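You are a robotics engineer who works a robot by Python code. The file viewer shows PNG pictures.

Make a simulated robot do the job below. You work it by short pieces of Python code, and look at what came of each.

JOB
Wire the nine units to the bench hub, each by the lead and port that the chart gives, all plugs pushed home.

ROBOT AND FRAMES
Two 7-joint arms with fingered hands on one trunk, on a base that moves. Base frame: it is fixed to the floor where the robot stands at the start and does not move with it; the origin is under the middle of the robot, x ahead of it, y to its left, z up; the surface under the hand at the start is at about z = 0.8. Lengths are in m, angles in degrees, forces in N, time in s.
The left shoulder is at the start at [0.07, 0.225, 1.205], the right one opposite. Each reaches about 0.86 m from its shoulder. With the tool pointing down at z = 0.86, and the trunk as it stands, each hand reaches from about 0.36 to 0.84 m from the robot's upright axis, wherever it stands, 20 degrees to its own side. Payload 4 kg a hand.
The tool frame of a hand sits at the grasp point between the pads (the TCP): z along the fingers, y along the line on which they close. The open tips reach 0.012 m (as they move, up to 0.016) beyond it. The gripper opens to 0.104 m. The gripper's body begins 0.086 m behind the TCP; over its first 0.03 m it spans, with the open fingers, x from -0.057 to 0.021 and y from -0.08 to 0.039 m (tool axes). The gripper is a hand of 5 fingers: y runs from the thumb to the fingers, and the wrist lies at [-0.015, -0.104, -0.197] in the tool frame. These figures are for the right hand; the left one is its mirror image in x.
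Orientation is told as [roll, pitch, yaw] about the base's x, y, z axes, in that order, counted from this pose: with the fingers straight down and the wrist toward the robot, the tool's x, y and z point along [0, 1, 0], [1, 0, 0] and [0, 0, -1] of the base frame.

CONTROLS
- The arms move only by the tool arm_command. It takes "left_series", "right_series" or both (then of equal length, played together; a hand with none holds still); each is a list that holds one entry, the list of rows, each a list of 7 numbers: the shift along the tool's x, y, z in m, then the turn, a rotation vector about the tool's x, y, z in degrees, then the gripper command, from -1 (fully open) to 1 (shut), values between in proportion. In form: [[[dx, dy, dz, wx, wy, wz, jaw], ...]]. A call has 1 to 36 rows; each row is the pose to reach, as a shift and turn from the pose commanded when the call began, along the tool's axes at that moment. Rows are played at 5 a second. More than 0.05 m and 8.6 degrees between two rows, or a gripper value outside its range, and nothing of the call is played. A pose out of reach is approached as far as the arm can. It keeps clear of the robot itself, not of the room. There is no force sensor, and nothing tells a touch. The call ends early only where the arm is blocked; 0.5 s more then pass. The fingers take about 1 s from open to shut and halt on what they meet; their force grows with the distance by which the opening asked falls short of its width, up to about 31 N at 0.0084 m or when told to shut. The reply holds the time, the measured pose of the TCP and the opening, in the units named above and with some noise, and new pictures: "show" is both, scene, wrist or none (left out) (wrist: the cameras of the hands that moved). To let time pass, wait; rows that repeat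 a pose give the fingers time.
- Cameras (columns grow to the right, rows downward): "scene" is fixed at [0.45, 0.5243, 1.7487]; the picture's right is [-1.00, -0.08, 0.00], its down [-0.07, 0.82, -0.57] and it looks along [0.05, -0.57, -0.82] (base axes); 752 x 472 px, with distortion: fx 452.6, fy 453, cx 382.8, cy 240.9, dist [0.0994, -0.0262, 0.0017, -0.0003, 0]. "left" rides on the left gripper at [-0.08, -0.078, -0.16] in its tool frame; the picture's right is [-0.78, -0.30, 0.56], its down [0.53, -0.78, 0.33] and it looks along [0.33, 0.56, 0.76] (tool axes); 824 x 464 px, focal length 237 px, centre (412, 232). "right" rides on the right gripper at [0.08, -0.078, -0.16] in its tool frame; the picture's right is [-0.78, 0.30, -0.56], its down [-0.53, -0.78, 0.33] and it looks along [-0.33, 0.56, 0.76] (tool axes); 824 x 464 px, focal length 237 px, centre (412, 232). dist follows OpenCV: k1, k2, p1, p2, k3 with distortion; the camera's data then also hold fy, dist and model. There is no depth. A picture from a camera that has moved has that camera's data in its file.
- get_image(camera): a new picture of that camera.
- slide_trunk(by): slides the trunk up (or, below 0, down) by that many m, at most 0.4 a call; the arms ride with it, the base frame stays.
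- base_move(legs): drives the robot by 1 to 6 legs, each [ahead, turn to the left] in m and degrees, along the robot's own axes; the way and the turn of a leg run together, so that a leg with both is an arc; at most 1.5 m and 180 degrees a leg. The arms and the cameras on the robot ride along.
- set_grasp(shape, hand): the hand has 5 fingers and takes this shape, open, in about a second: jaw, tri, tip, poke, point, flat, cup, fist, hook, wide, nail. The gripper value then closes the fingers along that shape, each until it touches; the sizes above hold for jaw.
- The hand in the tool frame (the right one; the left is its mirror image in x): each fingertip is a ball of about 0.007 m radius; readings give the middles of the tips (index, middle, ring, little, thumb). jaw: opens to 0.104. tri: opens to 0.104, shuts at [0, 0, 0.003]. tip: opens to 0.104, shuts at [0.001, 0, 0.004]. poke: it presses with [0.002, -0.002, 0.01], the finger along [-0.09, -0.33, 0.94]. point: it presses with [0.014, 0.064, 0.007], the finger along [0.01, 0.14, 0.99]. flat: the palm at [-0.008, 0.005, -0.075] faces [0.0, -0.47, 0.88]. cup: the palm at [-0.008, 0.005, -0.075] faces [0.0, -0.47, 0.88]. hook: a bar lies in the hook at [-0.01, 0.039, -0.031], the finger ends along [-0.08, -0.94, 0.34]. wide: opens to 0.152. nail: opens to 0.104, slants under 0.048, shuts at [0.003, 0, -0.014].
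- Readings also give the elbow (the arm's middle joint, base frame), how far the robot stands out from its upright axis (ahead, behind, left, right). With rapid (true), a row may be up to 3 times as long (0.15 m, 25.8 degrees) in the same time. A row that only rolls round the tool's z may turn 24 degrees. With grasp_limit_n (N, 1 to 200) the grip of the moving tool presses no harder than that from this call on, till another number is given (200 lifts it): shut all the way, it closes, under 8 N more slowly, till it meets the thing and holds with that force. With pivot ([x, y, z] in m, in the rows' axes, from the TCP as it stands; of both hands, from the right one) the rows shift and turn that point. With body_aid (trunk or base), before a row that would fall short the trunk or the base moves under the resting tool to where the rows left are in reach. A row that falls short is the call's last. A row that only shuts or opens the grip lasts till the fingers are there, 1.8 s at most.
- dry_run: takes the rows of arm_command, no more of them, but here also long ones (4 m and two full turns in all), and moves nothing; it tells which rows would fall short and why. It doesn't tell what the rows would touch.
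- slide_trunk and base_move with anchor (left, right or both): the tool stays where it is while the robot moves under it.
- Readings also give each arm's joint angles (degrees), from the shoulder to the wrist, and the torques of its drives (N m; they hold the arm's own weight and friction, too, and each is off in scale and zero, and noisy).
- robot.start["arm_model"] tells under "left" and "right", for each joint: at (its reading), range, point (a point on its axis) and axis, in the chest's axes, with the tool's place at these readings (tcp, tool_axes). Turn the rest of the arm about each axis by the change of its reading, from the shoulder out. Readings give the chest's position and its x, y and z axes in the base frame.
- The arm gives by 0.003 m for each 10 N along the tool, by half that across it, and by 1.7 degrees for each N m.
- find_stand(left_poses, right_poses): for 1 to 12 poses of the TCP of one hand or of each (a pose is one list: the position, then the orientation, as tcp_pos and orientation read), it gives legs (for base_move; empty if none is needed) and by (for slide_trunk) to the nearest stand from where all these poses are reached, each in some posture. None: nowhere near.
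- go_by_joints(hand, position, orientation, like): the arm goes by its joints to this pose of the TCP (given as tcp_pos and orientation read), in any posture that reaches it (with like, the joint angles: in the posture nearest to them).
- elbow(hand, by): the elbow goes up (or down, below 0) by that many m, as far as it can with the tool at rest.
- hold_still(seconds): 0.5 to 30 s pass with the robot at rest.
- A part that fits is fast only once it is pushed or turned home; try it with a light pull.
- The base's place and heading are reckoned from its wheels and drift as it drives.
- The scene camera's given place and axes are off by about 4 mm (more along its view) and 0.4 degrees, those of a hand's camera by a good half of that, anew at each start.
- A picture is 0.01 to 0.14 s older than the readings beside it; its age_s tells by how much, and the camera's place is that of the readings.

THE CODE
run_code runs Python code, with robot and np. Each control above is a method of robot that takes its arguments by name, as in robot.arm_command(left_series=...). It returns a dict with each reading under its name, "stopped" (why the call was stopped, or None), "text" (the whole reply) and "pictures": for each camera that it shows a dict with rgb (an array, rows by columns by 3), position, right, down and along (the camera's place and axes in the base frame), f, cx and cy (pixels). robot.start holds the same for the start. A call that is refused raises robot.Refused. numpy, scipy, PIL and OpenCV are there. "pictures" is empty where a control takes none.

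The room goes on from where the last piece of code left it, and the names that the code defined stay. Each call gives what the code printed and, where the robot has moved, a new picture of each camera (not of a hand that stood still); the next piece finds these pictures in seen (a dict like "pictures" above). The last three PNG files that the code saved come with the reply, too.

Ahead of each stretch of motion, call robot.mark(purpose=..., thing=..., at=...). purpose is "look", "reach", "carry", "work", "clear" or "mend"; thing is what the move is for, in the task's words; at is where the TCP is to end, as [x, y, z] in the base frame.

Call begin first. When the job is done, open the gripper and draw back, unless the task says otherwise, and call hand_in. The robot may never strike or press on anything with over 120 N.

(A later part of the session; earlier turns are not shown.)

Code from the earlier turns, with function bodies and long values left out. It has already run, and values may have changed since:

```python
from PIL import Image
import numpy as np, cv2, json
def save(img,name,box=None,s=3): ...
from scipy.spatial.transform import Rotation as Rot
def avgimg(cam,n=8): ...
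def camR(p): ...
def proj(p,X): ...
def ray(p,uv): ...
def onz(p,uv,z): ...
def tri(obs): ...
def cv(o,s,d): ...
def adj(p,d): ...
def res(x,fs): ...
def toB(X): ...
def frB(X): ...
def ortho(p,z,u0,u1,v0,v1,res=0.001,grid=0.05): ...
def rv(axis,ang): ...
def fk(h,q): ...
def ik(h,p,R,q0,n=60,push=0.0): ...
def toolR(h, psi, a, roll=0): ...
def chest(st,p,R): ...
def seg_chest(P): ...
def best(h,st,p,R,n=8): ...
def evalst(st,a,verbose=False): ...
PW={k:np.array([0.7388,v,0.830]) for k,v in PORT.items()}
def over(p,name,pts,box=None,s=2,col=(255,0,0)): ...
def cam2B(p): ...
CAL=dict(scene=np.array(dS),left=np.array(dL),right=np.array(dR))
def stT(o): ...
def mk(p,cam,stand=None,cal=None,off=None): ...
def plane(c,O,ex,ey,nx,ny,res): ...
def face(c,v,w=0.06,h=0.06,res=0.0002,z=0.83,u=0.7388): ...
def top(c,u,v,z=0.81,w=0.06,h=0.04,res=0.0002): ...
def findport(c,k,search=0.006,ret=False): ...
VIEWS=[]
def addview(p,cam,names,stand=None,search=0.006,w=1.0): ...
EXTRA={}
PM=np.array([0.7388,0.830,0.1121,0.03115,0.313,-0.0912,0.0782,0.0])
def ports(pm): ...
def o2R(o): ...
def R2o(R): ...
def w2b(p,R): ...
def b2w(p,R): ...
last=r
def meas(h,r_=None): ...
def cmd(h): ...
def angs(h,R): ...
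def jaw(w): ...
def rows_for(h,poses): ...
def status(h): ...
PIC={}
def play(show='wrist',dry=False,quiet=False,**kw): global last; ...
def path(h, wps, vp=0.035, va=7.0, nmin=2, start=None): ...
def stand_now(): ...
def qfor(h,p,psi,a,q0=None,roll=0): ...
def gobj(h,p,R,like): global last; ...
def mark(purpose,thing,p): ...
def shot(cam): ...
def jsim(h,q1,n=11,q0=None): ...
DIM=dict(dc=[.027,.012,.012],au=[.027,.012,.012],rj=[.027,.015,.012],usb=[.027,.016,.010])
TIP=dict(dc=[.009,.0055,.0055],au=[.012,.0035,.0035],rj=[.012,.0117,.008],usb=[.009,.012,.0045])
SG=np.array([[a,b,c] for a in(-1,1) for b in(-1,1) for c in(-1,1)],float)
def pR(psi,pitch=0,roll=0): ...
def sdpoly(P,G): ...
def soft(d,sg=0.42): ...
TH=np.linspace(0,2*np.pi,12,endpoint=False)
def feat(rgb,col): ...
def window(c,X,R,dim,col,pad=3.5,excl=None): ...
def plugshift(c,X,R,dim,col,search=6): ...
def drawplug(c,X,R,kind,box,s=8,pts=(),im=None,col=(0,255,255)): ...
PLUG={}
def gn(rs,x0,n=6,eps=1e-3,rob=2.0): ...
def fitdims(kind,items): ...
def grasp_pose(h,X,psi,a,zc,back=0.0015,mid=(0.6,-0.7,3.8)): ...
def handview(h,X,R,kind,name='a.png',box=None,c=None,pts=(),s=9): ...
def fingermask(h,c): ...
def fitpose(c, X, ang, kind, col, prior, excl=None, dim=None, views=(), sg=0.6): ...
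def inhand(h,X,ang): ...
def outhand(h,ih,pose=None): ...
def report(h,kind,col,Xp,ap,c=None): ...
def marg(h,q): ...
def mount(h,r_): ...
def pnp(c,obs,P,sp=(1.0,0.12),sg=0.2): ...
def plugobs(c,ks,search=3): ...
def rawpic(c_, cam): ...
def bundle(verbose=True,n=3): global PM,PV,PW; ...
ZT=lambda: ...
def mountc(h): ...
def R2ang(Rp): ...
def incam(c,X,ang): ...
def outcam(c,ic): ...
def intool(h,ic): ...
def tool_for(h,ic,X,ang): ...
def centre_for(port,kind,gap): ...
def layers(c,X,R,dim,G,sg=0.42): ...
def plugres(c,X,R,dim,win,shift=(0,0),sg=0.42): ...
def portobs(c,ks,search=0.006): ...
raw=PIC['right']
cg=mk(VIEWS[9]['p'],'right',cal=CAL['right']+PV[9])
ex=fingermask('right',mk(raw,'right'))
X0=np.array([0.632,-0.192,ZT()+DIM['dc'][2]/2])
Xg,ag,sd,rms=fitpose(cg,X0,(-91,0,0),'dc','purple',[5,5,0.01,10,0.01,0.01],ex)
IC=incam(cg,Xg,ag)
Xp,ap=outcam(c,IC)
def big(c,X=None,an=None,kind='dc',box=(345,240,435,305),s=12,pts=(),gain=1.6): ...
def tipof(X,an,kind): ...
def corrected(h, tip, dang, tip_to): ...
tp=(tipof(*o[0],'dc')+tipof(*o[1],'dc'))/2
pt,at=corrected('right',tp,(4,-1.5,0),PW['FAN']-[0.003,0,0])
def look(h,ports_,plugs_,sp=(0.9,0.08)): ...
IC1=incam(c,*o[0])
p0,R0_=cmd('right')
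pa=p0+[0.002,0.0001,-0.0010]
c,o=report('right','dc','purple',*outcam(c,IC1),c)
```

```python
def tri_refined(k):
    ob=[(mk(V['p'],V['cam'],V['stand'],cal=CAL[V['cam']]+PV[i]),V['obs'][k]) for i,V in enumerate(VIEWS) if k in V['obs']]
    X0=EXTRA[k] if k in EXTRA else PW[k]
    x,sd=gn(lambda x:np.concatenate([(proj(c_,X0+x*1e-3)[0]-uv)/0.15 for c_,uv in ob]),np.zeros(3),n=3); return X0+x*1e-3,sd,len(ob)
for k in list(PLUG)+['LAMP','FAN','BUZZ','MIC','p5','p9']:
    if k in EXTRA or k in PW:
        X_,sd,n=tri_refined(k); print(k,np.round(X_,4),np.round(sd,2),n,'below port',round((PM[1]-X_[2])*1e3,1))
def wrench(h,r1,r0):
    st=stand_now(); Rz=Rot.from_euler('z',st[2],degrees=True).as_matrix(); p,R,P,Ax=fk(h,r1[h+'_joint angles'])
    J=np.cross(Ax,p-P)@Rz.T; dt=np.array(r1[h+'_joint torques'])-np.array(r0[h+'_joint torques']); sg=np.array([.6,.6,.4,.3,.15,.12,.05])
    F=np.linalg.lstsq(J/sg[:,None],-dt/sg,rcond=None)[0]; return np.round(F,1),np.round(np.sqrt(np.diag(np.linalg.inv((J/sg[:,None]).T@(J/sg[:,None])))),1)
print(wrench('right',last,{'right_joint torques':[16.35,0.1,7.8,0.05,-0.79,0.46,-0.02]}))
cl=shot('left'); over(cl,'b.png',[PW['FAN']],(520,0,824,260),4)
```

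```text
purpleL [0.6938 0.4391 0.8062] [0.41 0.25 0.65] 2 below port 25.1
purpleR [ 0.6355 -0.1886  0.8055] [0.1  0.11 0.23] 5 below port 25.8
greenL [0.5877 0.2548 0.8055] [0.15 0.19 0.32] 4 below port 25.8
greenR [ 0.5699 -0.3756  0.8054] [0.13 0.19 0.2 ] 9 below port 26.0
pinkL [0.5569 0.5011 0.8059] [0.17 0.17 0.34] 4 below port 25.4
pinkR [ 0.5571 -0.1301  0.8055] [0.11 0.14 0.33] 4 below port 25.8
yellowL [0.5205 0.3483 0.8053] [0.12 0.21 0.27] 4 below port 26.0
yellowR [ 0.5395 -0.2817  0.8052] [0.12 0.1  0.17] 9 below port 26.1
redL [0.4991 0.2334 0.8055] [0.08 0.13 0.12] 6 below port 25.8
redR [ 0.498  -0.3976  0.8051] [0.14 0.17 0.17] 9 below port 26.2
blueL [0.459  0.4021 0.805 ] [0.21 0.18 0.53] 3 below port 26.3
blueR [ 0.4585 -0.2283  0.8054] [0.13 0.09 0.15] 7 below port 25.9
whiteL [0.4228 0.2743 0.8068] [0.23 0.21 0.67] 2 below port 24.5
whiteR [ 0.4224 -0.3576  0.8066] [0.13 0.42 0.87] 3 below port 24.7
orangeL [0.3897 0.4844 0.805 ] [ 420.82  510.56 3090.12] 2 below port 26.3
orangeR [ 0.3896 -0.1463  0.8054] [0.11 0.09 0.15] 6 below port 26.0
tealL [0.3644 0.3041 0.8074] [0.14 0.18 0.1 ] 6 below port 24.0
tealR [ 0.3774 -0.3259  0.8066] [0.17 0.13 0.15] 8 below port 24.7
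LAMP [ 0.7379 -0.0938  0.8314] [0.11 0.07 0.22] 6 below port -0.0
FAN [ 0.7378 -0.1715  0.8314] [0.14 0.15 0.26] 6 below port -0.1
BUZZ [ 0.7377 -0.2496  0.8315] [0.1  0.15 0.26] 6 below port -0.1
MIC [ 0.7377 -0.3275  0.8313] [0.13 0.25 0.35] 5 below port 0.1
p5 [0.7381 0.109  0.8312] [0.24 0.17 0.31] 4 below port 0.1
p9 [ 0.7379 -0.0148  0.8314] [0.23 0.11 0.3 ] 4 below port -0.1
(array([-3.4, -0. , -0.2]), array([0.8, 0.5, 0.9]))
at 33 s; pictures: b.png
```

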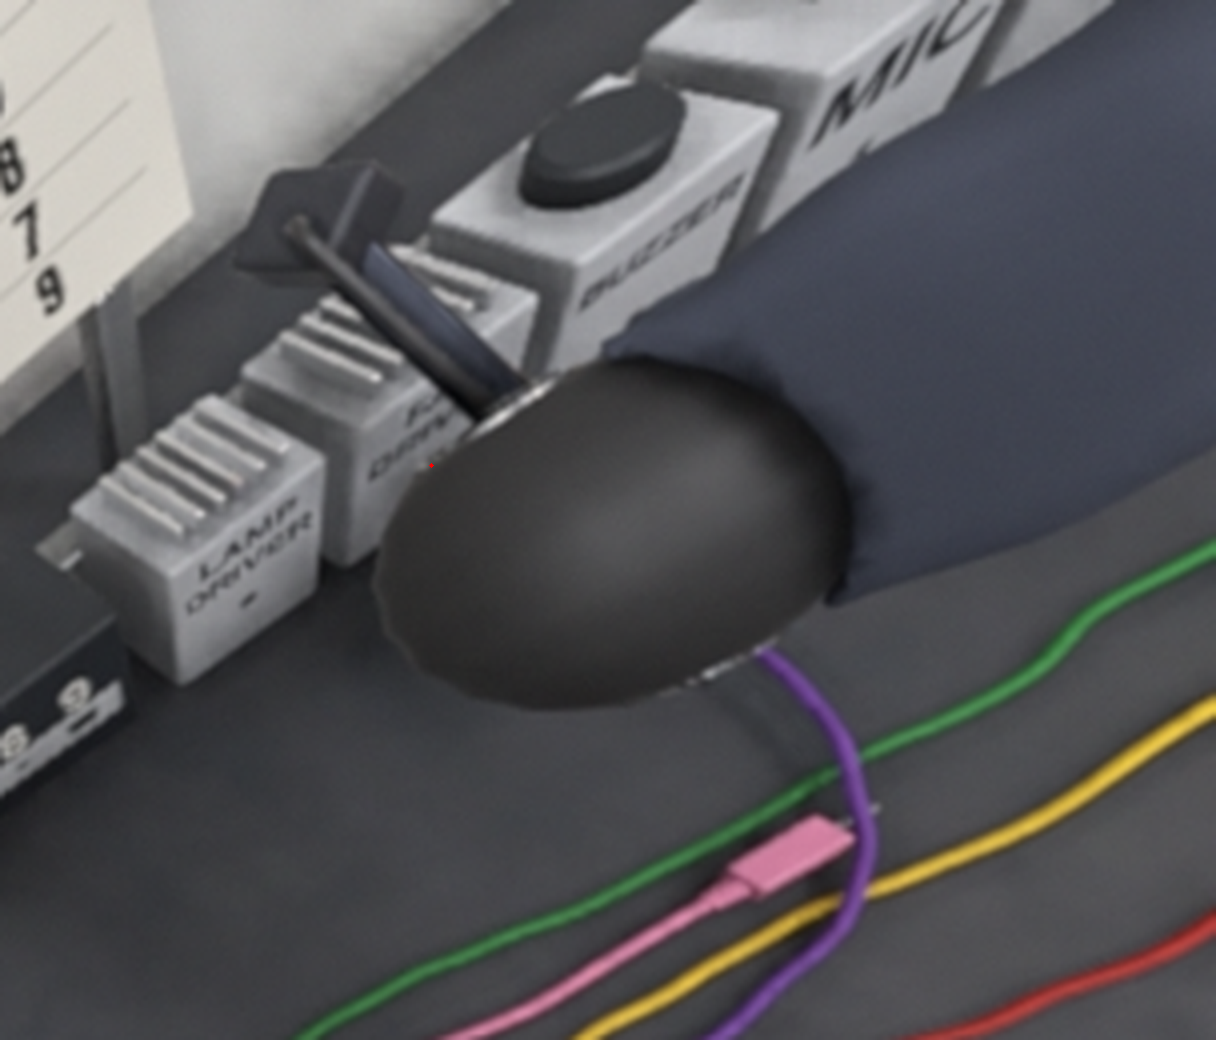

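```python
DROP=dict(dc=.0258,au=.0258,usb=.026,rj=.0245)
DIM.update(dc=[.0265,.012,.009],au=[.0265,.012,.009])
p0,R0_=cmd('right'); d=np.array([0,0.0007,0.0019]); tq0=last
play(right=[(p0+[-0.0045,0,0],R0_,1),(p0+d+[-0.0045,0,0],R0_,1),(p0+d+[-0.002,0,0],R0_,1),(p0+d+[0.0005,0,0],R0_,1)])
c=look('right',['LAMP','BUZZ'],['greenR','redR','tealR'])
Xg,ag,sd,rms=fitpose(cg,np.array([0.632,-0.192,PM[1]-DROP['dc']]),(-91,0,0),'dc','purple',[5,5,0.01,10,0.01,0.01],ex); IC=incam(cg,Xg,ag); print(Xg,ag,rms)
c,o=report('right','dc','purple',*outcam(c,IC),c)
for k in range(3): print('tip-port',np.round((tipof(*o[k],'dc')-PW['FAN'])*1e3,1))
TQ0={'right_joint torques':[16.35,0.1,7.8,0.05,-0.79,0.46,-0.02]}; print(wrench('right',last,TQ0))
Image.fromarray(np.vstack([big(c),big(c,*outcam(c,IC),pts=[PW['FAN']])])).save('a.png')
```

```text
right t 34.6 stop None pos [ 0.7112 -0.1703  0.8393] ang [-1.1 28.6  0.1] err mm [-2.2  0.   0.8] deg [ 0.2 -0.1  0. ] open 0.0125
   q [90.6, 22.0, -128.0, 87.9, -127.0, 80.7, -2.5] tq [16.9, -0.87, 8.46, -0.94, -1.5, 0.34, 0.05] idx [ 1.2 11.8  2.7] thumb [  0.2 -12.    2. ] chest z 1.2039
pnp ['LAMP', 'BUZZ', 'greenR', 'redR', 'tealR'] [ 1.17 -0.82  0.5   0.03  0.08  0.02] [0.25 0.32 0.24] 0.08
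[ 0.63142803 -0.19227129  0.80552931] [-9.12913106e+01  1.24476956e-04  1.67820191e-04] 0.07178684920448558
pred [ 0.7186 -0.1723  0.832 ] [ 2.8 -1.6  0.1]
   [ 0.7165 -0.1722  0.832 ] [2.1, -1.6, 0.1] [0.1 0.1 0.  0.5 0.  0. ] 0.098
   [ 0.7167 -0.1724  0.8313] [2.8, 2.1, 0.1] [0.1 0.  0.2 0.  0.9 0. ] 0.096
   [ 0.7174 -0.1758  0.8246] [4.6, -0.7, 13.5] [0.1 0.6 1.4 0.6 1.2 1.3] 0.082
tip-port [1.4 0.3 0.1]
tip-port [1.6 0.4 0.9]
tip-port [ 2.3 -2.3 -7. ]
(array([-3.3, -0.1, -0.1]), array([0.8, 0.5, 0.9]))
at 35 s; pictures: scene, right, a.png
```

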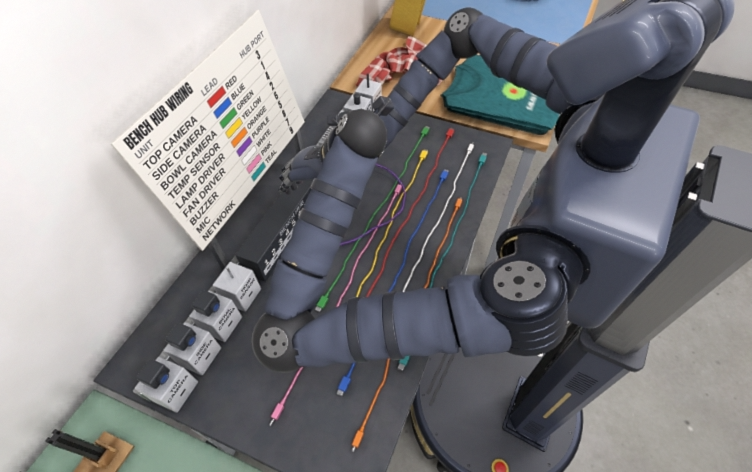

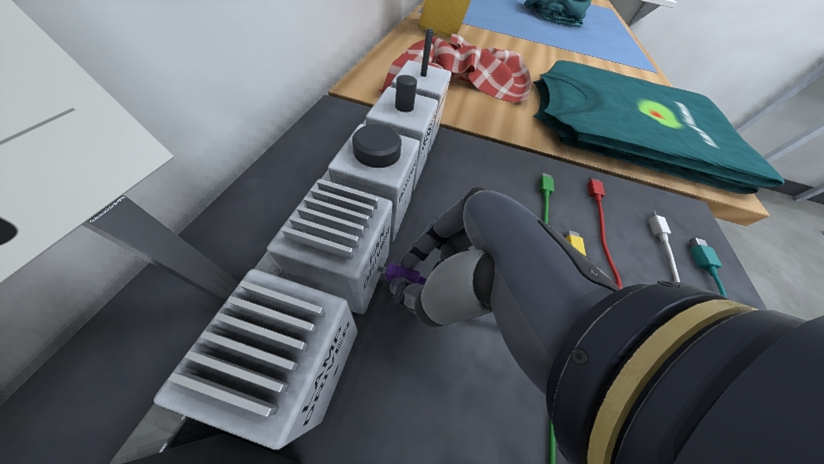

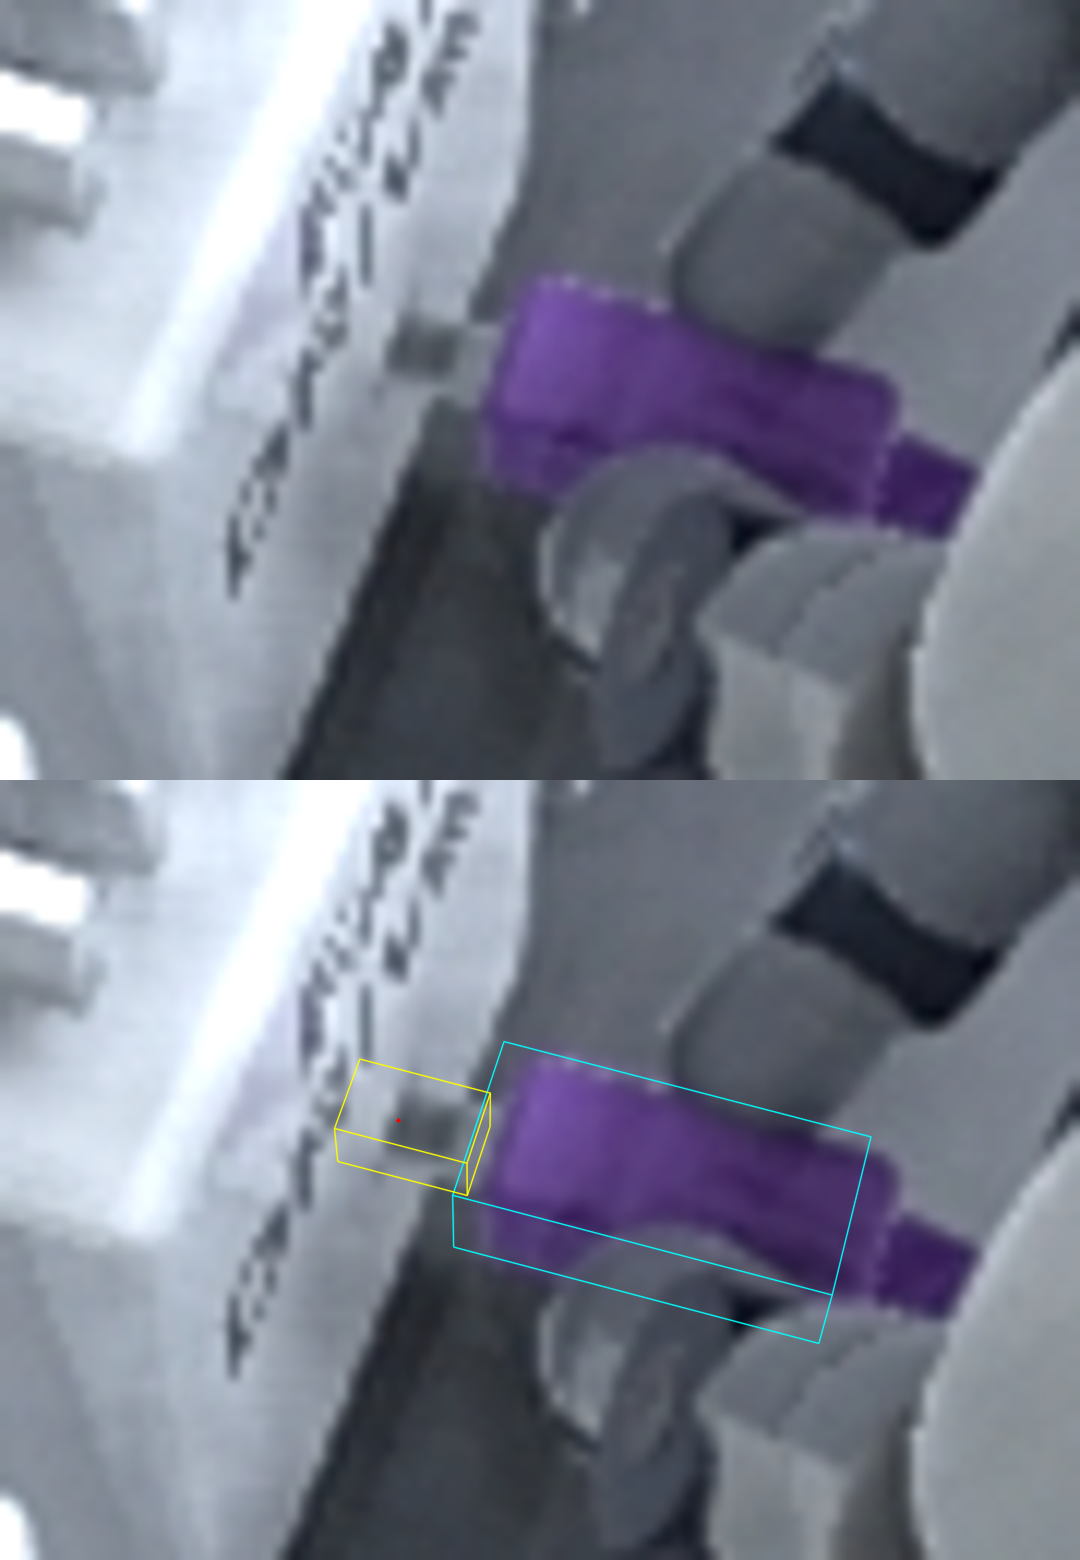

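```python
DIM.update(dc=[.0265,.0117,.0105])
IC1=incam(c,*o[0]); p0,R0_=cmd('right')
play(right=[(p0,R0_,1),(p0+[0.002,0,0],R0_,1),(p0+[0.004,0,0],R0_,1)],grasp_limit_n=16)
c=look('right',['LAMP'],['greenR','redR','tealR'])
c,o=report('right','dc','purple',*outcam(c,IC1),c)
for k in range(3): print('tip-port',np.round((tipof(*o[k],'dc')-PW['FAN'])*1e3,1))
print(wrench('right',last,TQ0))
Image.fromarray(np.vstack([big(c),big(c,*outcam(c,IC1),pts=[PW['FAN']])])).save('a.png')
```

```text
right t 35.6 stop None pos [ 0.7138 -0.1729  0.8393] ang [-1.5 28.5  0.1] err mm [-3.7 -2.6  0.8] deg [ 0.2  0.  -0.4] open 0.0095
   q [90.5, 21.8, -128.0, 87.2, -126.7, 80.7, -2.9] tq [18.3, -1.59, 10.55, -1.44, -2.43, -0.4, 0.01] idx [ 4.7 11.5  3.9] thumb [ 0.  -8.3  2.1] chest z 1.2048
pnp ['LAMP', 'greenR', 'redR', 'tealR'] [-0.1  -0.61  0.07 -0.01  0.03 -0.04] [0.31 0.36 0.3 ] 0.06
pred [ 0.7176 -0.1738  0.8329] [ 1.9 -1.5  0. ]
   [ 0.7184 -0.1742  0.8329] [8.1, -1.5, 0.0] [0.1 0.1 0.  0.4 0.  0. ] 0.087
   [ 0.7178 -0.1738  0.834 ] [1.9, -13.8, 0.0] [0.1 0.  0.2 0.  0.8 0. ] 0.082
   [ 0.7182 -0.1751  0.8316] [4.3, -9.9, -6.5] [0.1 0.6 1.3 0.9 1.7 1.4] 0.073
tip-port [3.1 0.7 1. ]
tip-port [ 2.  -1.4 -2.8]
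tip-port [ 2.7 -1.8 -3.6]
(array([-7.7, -2.6, -0.3]), array([0.8, 0.5, 0.9]))
at 36 s; pictures: scene, right, a.png
```

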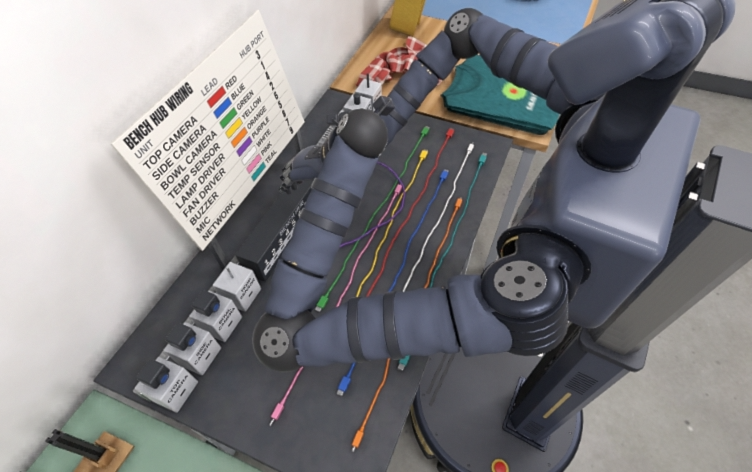

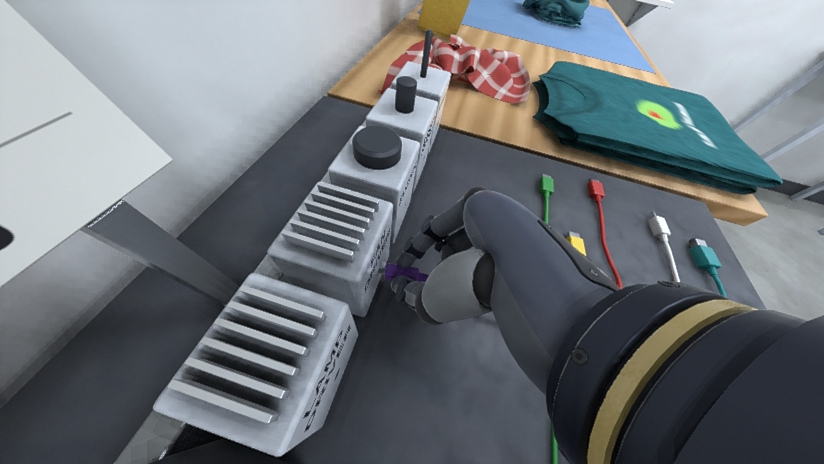

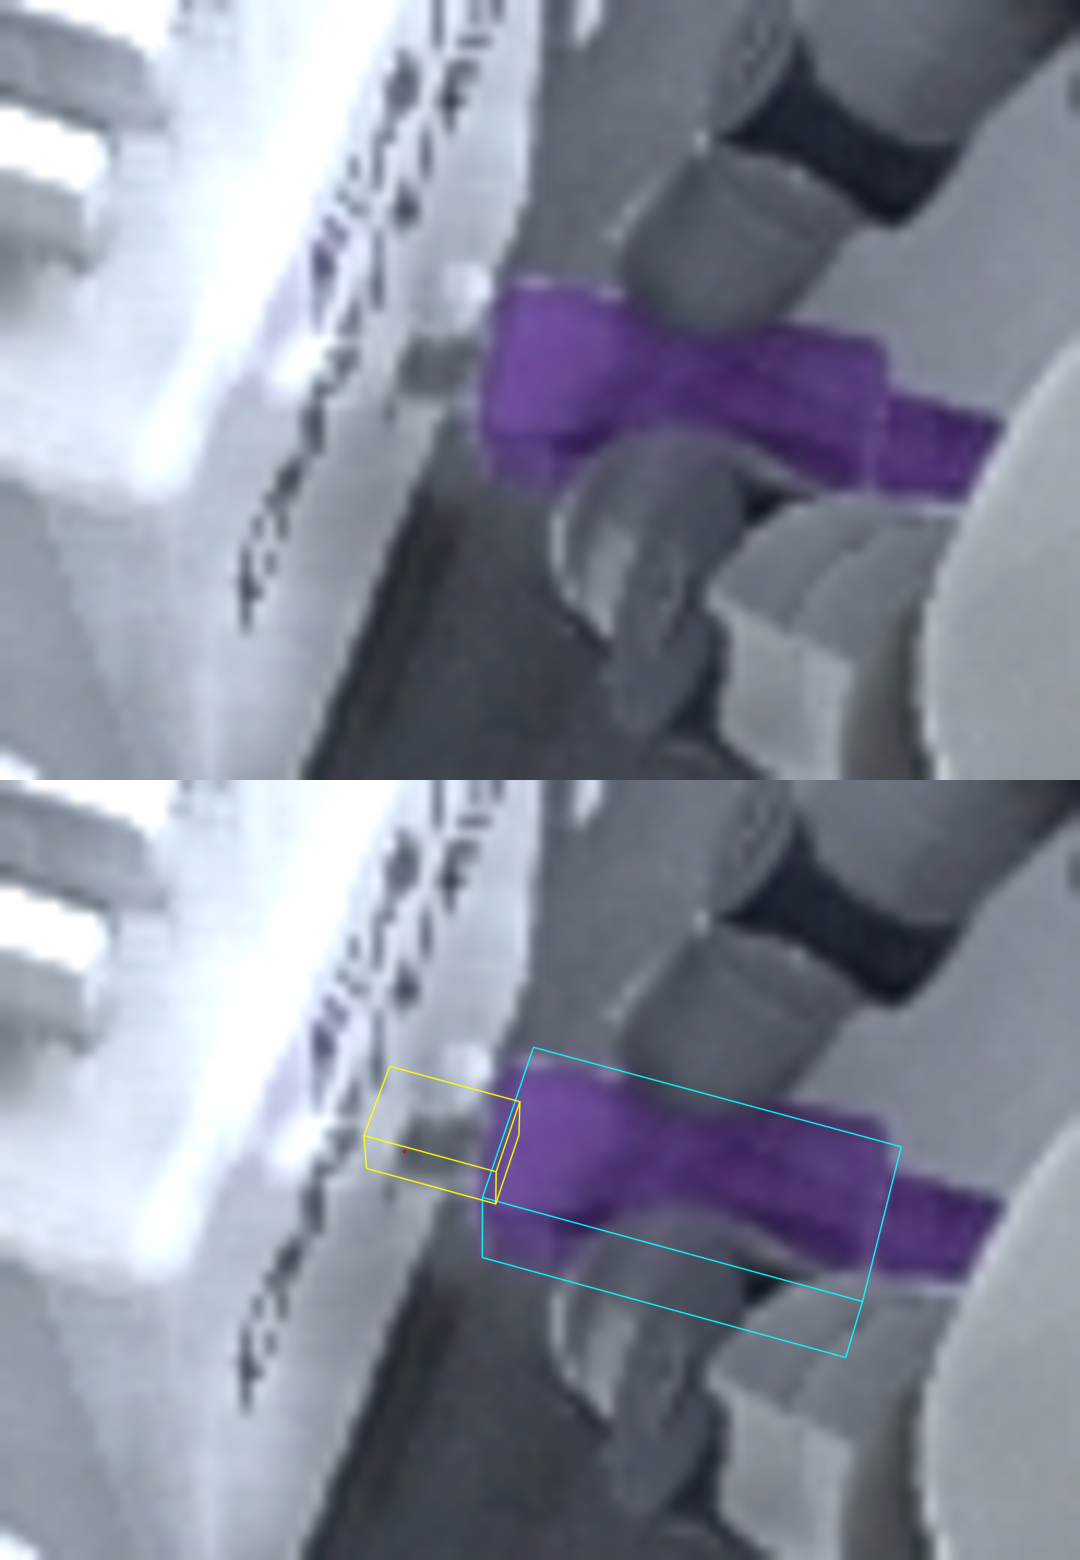

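```python
p0,R0_=cmd('right'); d=np.array([0,0.0025,-0.0028]); IC1=incam(c,*o[2])
play(right=[(p0+d*0.5,R0_,1),(p0+d,R0_,1),(p0+d+[0.001,0,0],R0_,1)],grasp_limit_n=13)
def fit_in_socket(c,h,port,kind,col,dep=0.003,an0=(0,0,0),sd_ang=(8,8,4),sd_off=0.3,ex=None):
    # pose of a plug whose pin goes through the mouth of the port
    dim=DIM[kind]; ex=ex or fingermask(h,c); L=dim[0]/2+TIP[kind][0]; x=np.r_[dep*1e3,0,0,an0]
    f=lambda x:(PW[port]+np.array([0,x[1],x[2]])*1e-3-pR(*x[3:])[:,0]*(L-x[0]*1e-3),pR(*x[3:]))
    for rep in range(2):
        w=window(c,*f(x),dim,col,pad=4 if rep==0 else 2.5,excl=ex)
        rs=lambda x:np.r_[plugres(c,*f(x),dim,w,sg=0.6)/0.15,x[1:3]/sd_off,x[3:]/np.array(sd_ang)]
        x,sd=gn(rs,x,n=6,eps=0.02,rob=1.0)
    print('socket fit: depth %.1f of %.1f'%(x[0],TIP[kind][0]*1e3),'off',np.round(x[1:3],1),'yaw,pitch,roll',np.round(x[3:],1),'sd',np.round(sd,1),'rms',round(np.sqrt(np.mean((rs(x)[:-5]*0.15)**2)),3))
    return f(x)[0],x[3:],x[0]*1e-3
c=look('right',['LAMP'],['greenR','redR','tealR'])
Xs,as_,dep=fit_in_socket(c,'right','FAN','dc','purple')
print(wrench('right',last,TQ0))
Image.fromarray(np.vstack([big(c),big(c,Xs,as_,pts=[PW['FAN']])])).save('a.png')
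```

```text
right t 36.5 stop None pos [ 0.7153 -0.1685  0.8379] ang [-1.1 28.7  0. ] err mm [-3.2 -0.7  2.2] deg [ 0.1 -0.2  0. ] open 0.0092
   q [90.0, 21.2, -127.9, 86.5, -126.8, 80.6, -2.8] tq [17.55, -1.7, 9.37, -1.64, -2.1, -0.21, 0.02] idx [ 1.2 11.   3.4] thumb [  1.1 -10.    2.8] chest z 1.2042
pnp ['LAMP', 'greenR', 'redR', 'tealR'] [-0.61 -0.03  0.11 -0.02  0.    0.02] [0.31 0.35 0.31] 0.04
socket fit: depth 3.2 of 9.5 off [ 0.1 -0.1] yaw,pitch,roll [-7.5 -2.2 -3.6] sd [0.1 0.2 0.3 0.6 1.2 1.3] rms 0.066
(array([-7.1, -1.2,  1.1]), array([0.8, 0.5, 0.9]))
at 36 s; pictures: scene, right, a.png
```

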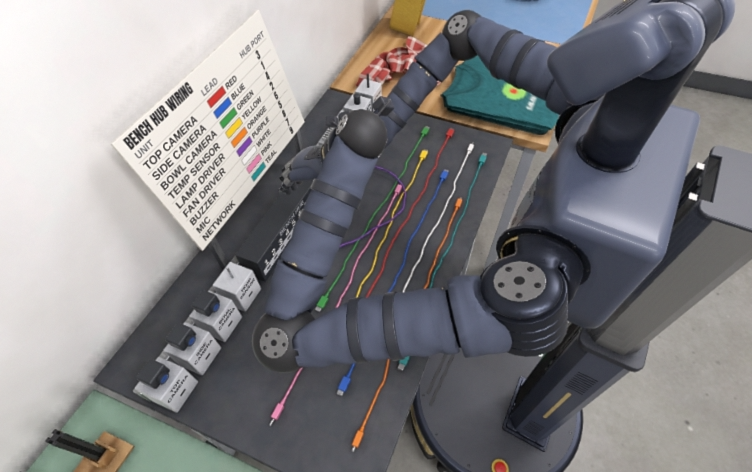

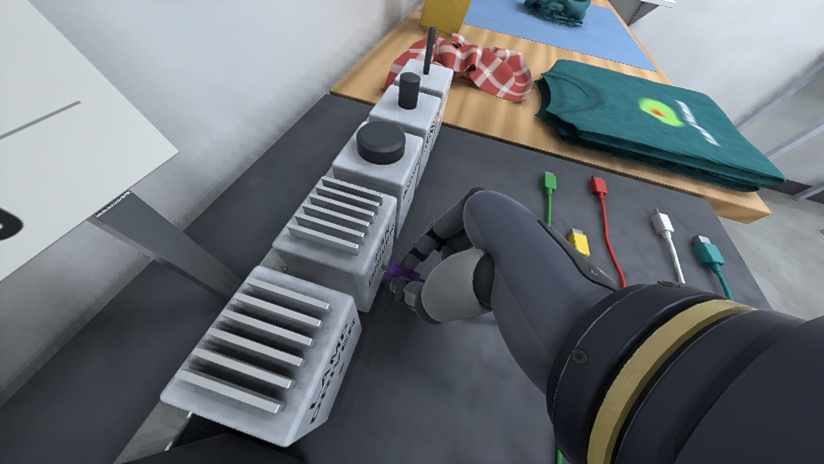

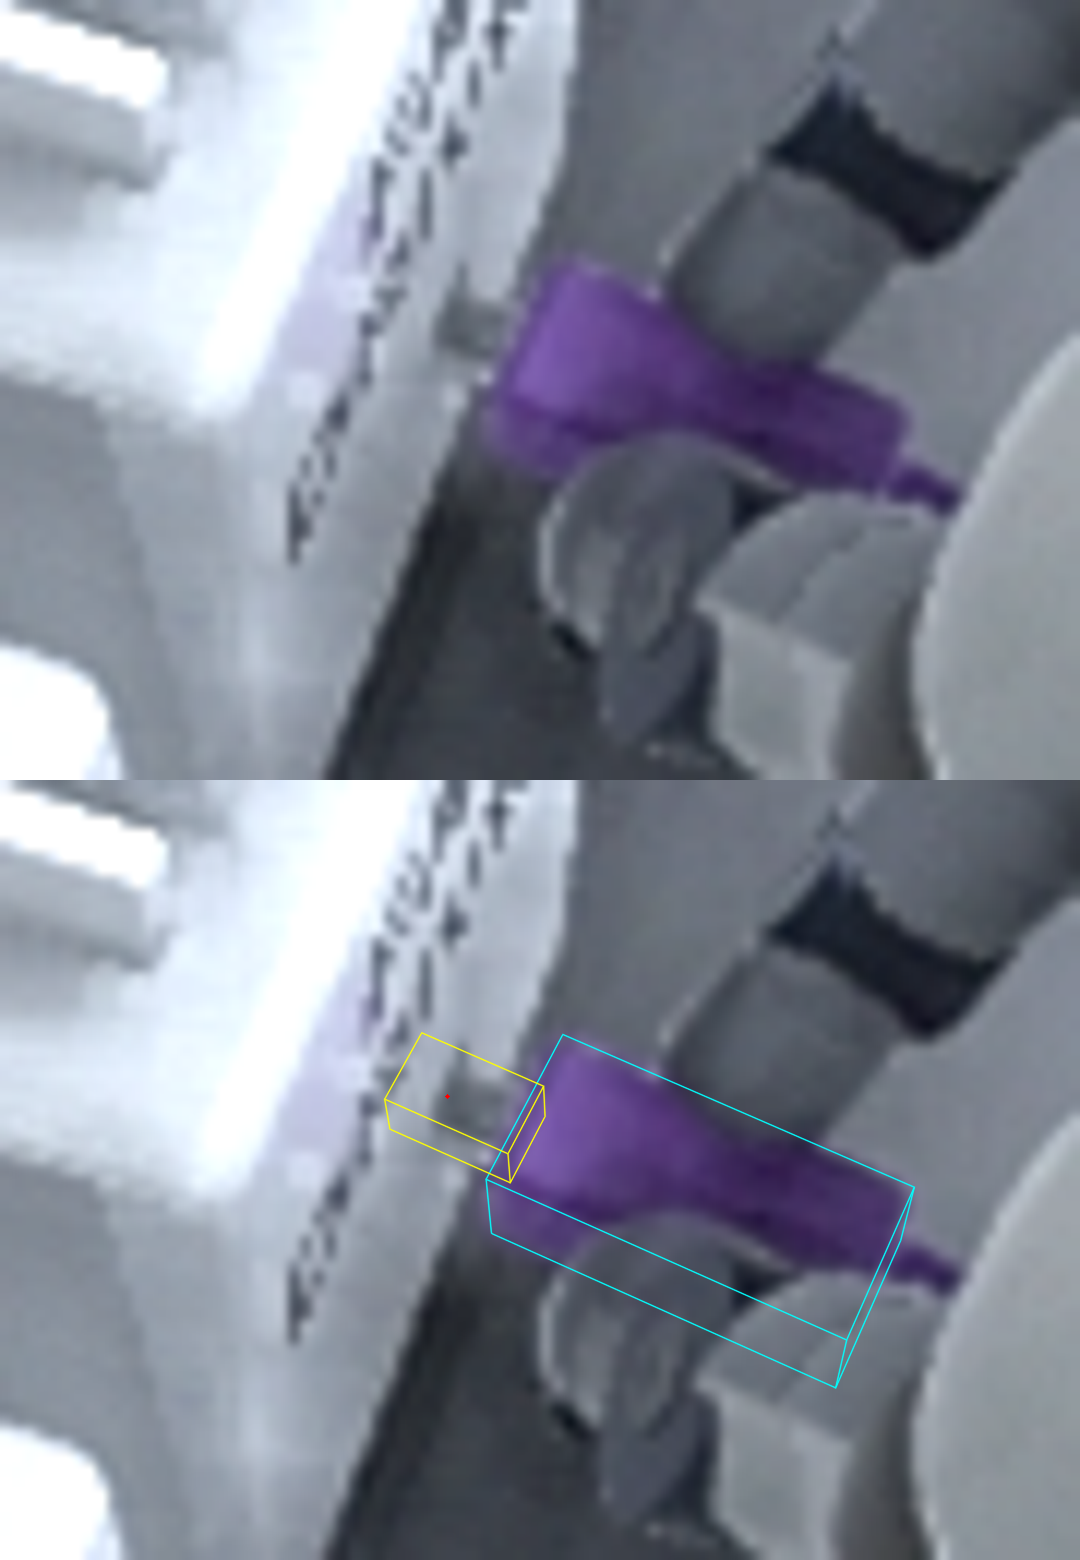

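```python
p0,R0_=cmd('right'); d=np.array([0,-0.0014,0.0])
play(right=[(p0+d+[0.001,0,0],R0_,1),(p0+d+[0.005,0,0],R0_,1),(p0+d+[0.008,0,0],R0_,1)],grasp_limit_n=15)
c=look('right',[],['greenR','redR','tealR'])
Xs,as_,dep=fit_in_socket(c,'right','FAN','dc','purple',dep=0.006)
print(wrench('right',last,TQ0))
Image.fromarray(np.vstack([big(c),big(c,Xs,as_,pts=[PW['FAN']])])).save('a.png')
```

```text
right t 37.4 stop None pos [ 0.7224 -0.1707  0.8367] ang [-1.2 28.5  0. ] err mm [-4.  -1.5  1. ] deg [ 0.1  0.  -0.1] open 0.0097
   q [89.9, 21.0, -127.7, 85.0, -126.6, 79.9, -4.1] tq [18.51, -0.76, 8.96, -2.87, -2.81, -0.23, 0.1] idx [ 1.2 11.   3.4] thumb [  0.  -10.    2.2] chest z 1.2042
pnp ['greenR', 'redR', 'tealR'] [ 1.05  1.86  0.81 -0.06 -0.01  0.05] [0.48 0.54 0.58] 0.09
socket fit: depth 8.0 of 9.5 off [ 0.5 -0.3] yaw,pitch,roll [-4.3 -6.7 -9.2] sd [0.2 0.2 0.3 0.8 1.6 1.3] rms 0.106
(array([-11.1,   0.6,   2.2]), array([0.8, 0.5, 0.9]))
at 37 s; pictures: scene, right, a.png
```

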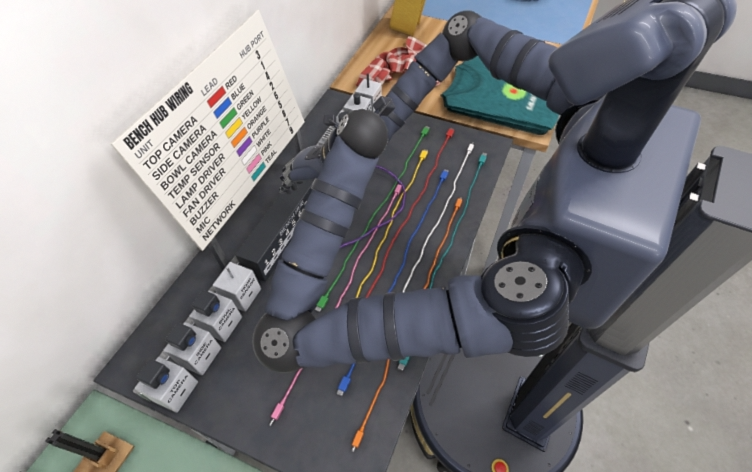

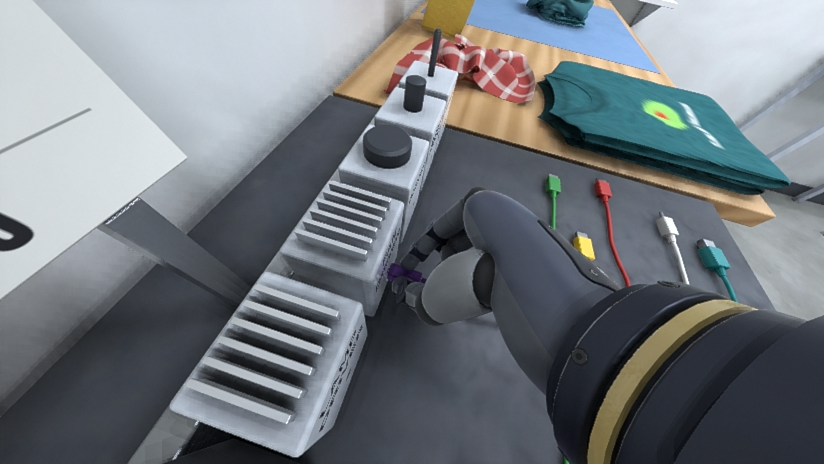

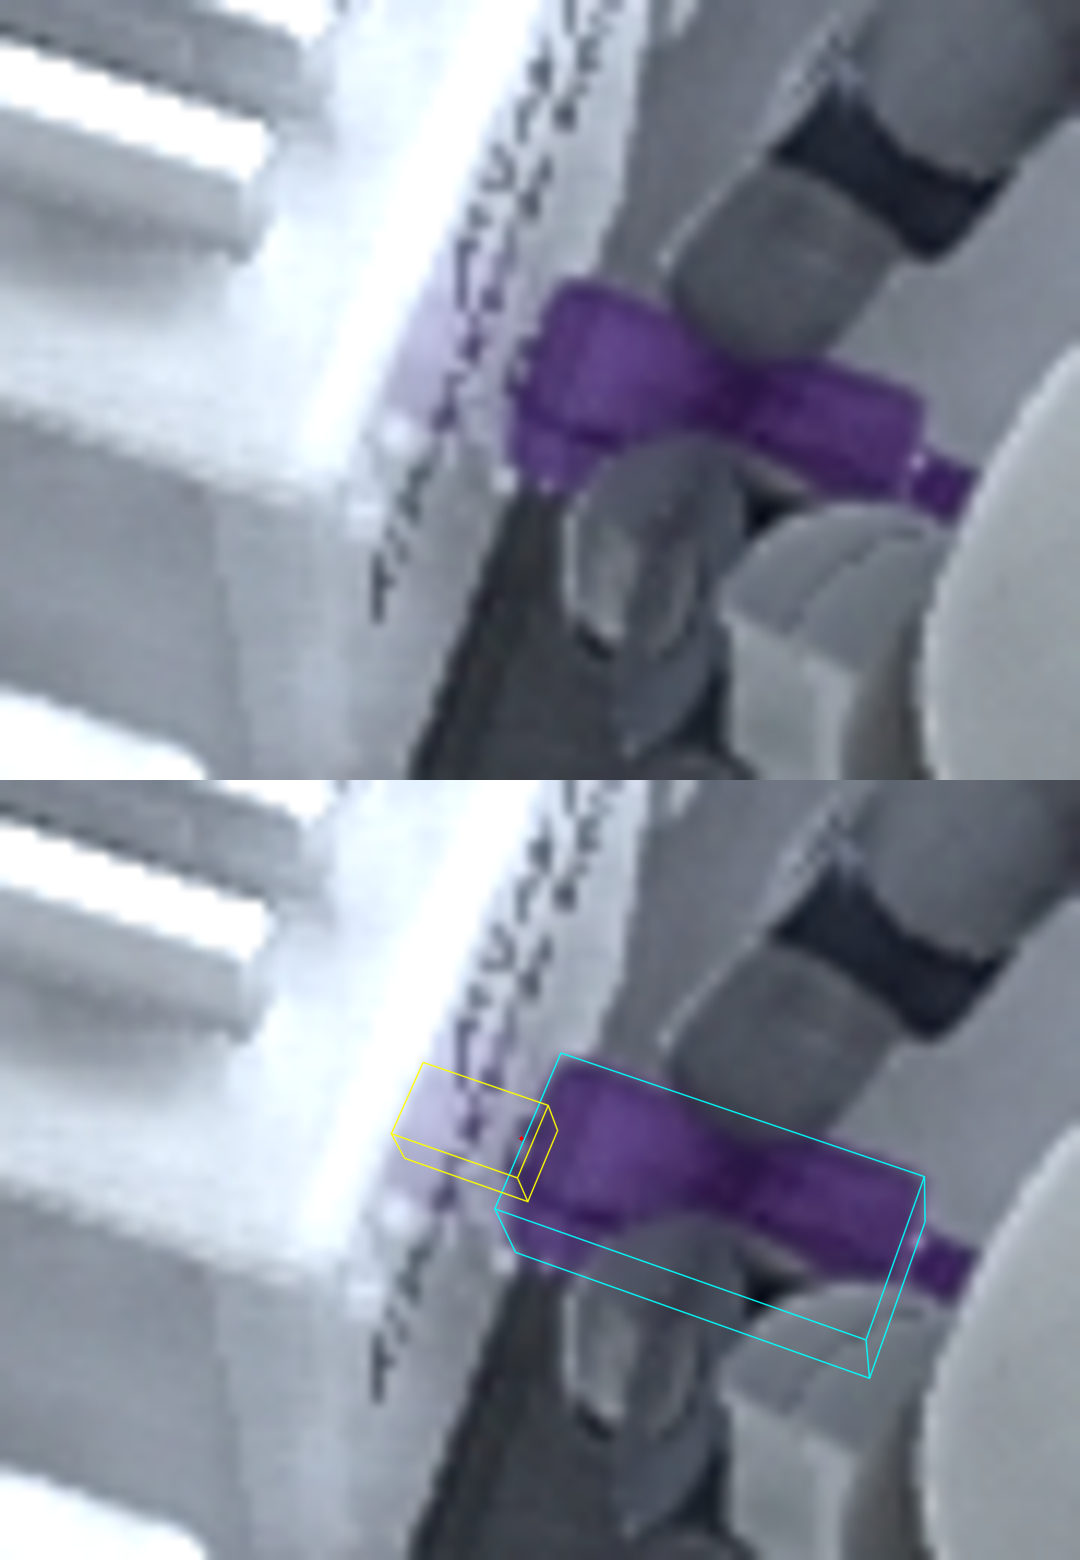

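```python
p0,R0_=cmd('right'); c_a=c
play(right=[(p0+[0.0035,0,0],R0_,1),(p0+[0.0035,0,0],R0_,1)])
c=look('right',[],['greenR','redR','tealR'])
Xs,as_,dep=fit_in_socket(c,'right','FAN','dc','purple',dep=0.008,sd_ang=(2,2,2))
fit_in_socket(c_a,'right','FAN','dc','purple',dep=0.008,sd_ang=(2,2,2))
print(wrench('right',last,TQ0))
def gain(im,g=1.6): return np.clip(255*(im/255.*g)**0.85,0,255).astype(np.uint8)
def portview(c,port,z=None,w=0.05,h=0.05,res=0.0001):
    X=PW[port]; im=gain(plane(c,[X[0]-0.012,X[1],X[2]+0.005 if z is None else z],[0,-1,0],[-1,0,0],int(w/res),int(h/res),res)); y=int(h/res/2-0.012/res)
    for x in range(0,im.shape[1],12): im[y,x:x+3]=(255,0,0)
    im[y-15:y,im.shape[1]//2]=(255,0,0); return im
Image.fromarray(np.hstack([portview(c_a,'FAN'),portview(c,'FAN')])).save('a.png')
```

```text
right t 37.9 stop None pos [ 0.7222 -0.1677  0.8382] ang [-1.3 28.5 -0.1] err mm [-7.8  1.5  2.5] deg [-0.   0.  -0.2] open 0.0098
   q [89.7, 20.7, -127.6, 84.3, -126.4, 79.7, -4.6] tq [18.84, -1.01, 9.55, -3.91, -3.46, -0.62, 0.11] idx [ 1.7 12.   4.1] thumb [-0.3 -8.9  1.6] chest z 1.2041
pnp ['greenR', 'redR', 'tealR'] [ 0.68  1.23  0.45 -0.03 -0.    0.05] [0.48 0.52 0.57] 0.06
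socket fit: depth 9.2 of 9.5 off [ 0.  -0.2] yaw,pitch,roll [-3.2 -6.1 -8.7] sd [0.1 0.2 0.3 0.8 1.5 1.3] rms 0.169
socket fit: depth 8.1 of 9.5 off [ 0.6 -0.3] yaw,pitch,roll [-3.5 -5.7 -8.8] sd [0.1 0.2 0.3 0.7 1.3 1.3] rms 0.113
(array([-15.4,   0.6,   3.8]), array([0.8, 0.5, 0.9]))
at 38 s; pictures: scene, a.png
```

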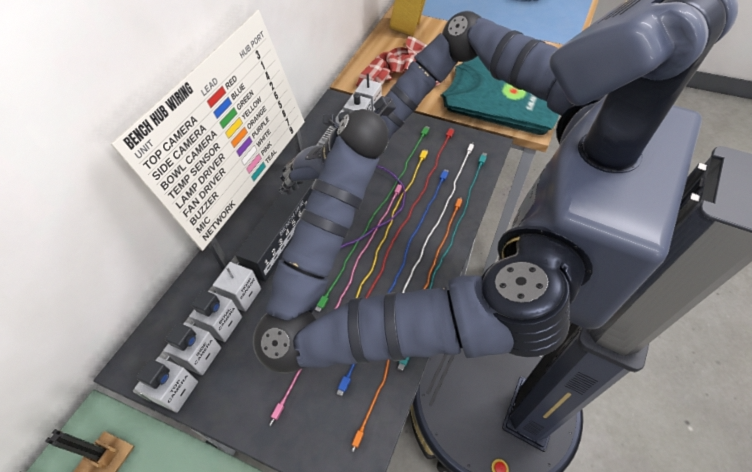

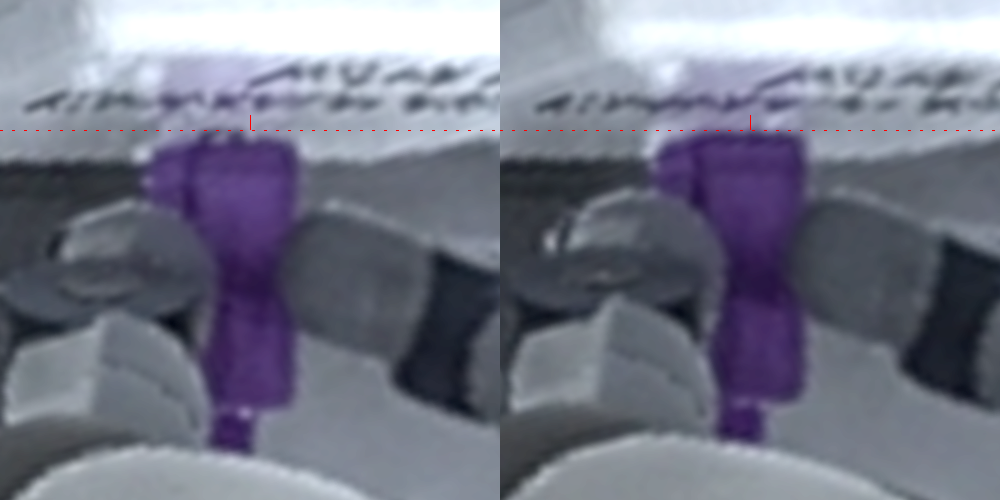

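```python
p0,R0_=cmd('right'); c_a=c
play(right=[(p0+[-0.006,0,0.001],R0_,1),(p0+[-0.011,0,0.0015],R0_,1)])
c=look('right',[],['greenR','redR','tealR'])
Xs,as_,dep=fit_in_socket(c,'right','FAN','dc','purple',dep=0.008,sd_ang=(2,2,2))
print(wrench('right',last,TQ0))
Image.fromarray(np.hstack([portview(c_a,'FAN'),portview(c,'FAN')])).save('a.png')
```

```text
right t 38.7 stop None pos [ 0.7209 -0.1692  0.8378] ang [-1.  28.8 -0.1] err mm [ 1.9 -0.   0.6] deg [-0.  -0.3  0.1] open 0.0097
   q [90.1, 21.3, -127.7, 86.0, -127.0, 80.2, -3.4] tq [15.2, -0.27, 7.52, 0.61, -0.5, 0.25, -0.04] idx [ 1.7 12.   4.1] thumb [  0.3 -10.5   1.9] chest z 1.2037
pnp ['greenR', 'redR', 'tealR'] [ 0.23  0.44  0.37 -0.01 -0.02  0.05] [0.47 0.5  0.57] 0.07
socket fit: depth 9.1 of 9.5 off [ 0.5 -0.3] yaw,pitch,roll [-1.2  0.  -5.4] sd [0.1 0.2 0.3 0.7 1.3 1.4] rms 0.14
(array([ 0.6, -0.6,  1.5]), array([0.8, 0.5, 0.9]))
at 39 s; pictures: scene, a.png
```

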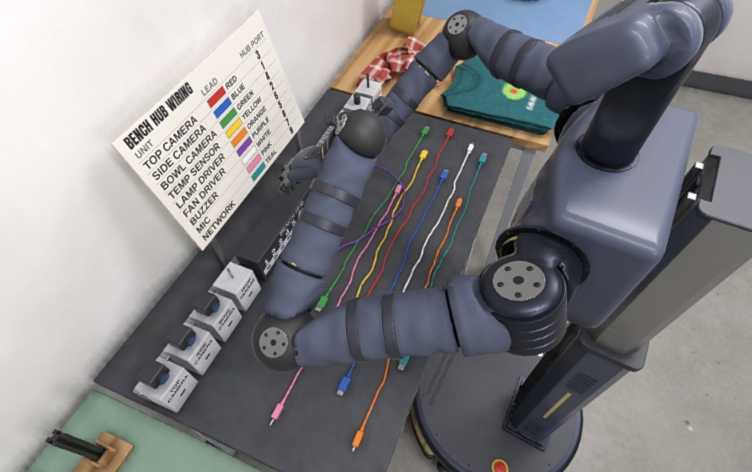

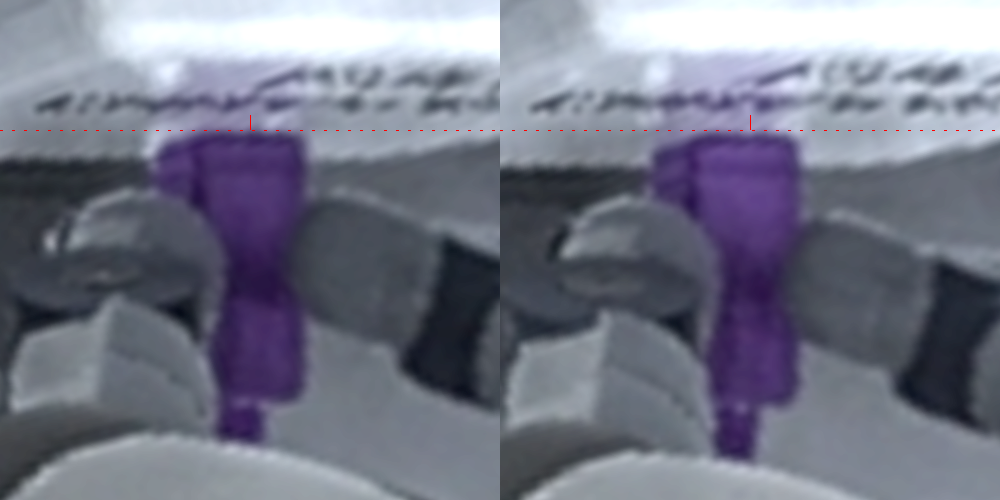

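```python
p0,R0_=cmd('right'); a0=angs('right',R0_)
mark('clear','right plug of the purple lead',p0+[-0.06,0,0.08])
pr_=p0+[0.0015,0,0]
Pth=[(pr_,R0_,jaw(0.024))]+path('right',[(pr_+[-0.010,0,0.022],a0,jaw(0.028)),(pr_+[-0.06,-0.01,0.08],a0,jaw(0.028))],vp=0.02,start=(pr_,R0_,jaw(0.024)))
play(right=Pth)
cl=shot('left'); cs=shot('scene'); c=shot('right')
def orthoB(c,z,u0,u1,v0,v1,res=0.001,grid=0.05):
    im=plane(c,[(u0+u1)/2,(v0+v1)/2,z],[0,-1,0],[-1,0,0],int((v1-v0)/res),int((u1-u0)/res),res)
    for g in np.arange(np.ceil(u0/grid)*grid,u1,grid):
        y=int(round((u1-g)/res)); cv2.line(im,(0,y),(12,y),(255,255,0),1); cv2.putText(im,'%.2f'%g,(14,y+4),0,0.4,(255,255,0),1)
    for g in np.arange(np.ceil(v0/grid)*grid,v1,grid):
        x=int(round((v1-g)/res)); cv2.line(im,(x,0),(x,12),(255,255,0),1); cv2.putText(im,'%.2f'%g,(x-14,24),0,0.4,(255,255,0),1)
    return im
Image.fromarray(np.vstack([orthoB(x,0.805,0.3,0.8,-0.45,0.6,0.0007) for x in(cl,cs)])).save('a.png')
Image.fromarray(portview(c,'FAN',w=0.08,h=0.08)).save('b.png')
```

```text
right t 40.7 stop None pos [ 0.6607 -0.1802  0.917 ] ang [-0.9 28.8  0.2] err mm [ 0.2 -1.  -0.2] deg [ 0.3 -0.3  0.2] open 0.0276
   q [101.0, 30.9, -126.5, 107.4, -124.5, 89.3, -0.4] tq [15.28, -0.28, 7.96, 0.26, -0.81, 0.56, 0.01] idx [ 0.2 21.1  3.4] thumb [ -0.2 -21.6   2.7] chest z 1.2037
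at 41 s; pictures: scene, right, a.png, b.png
```

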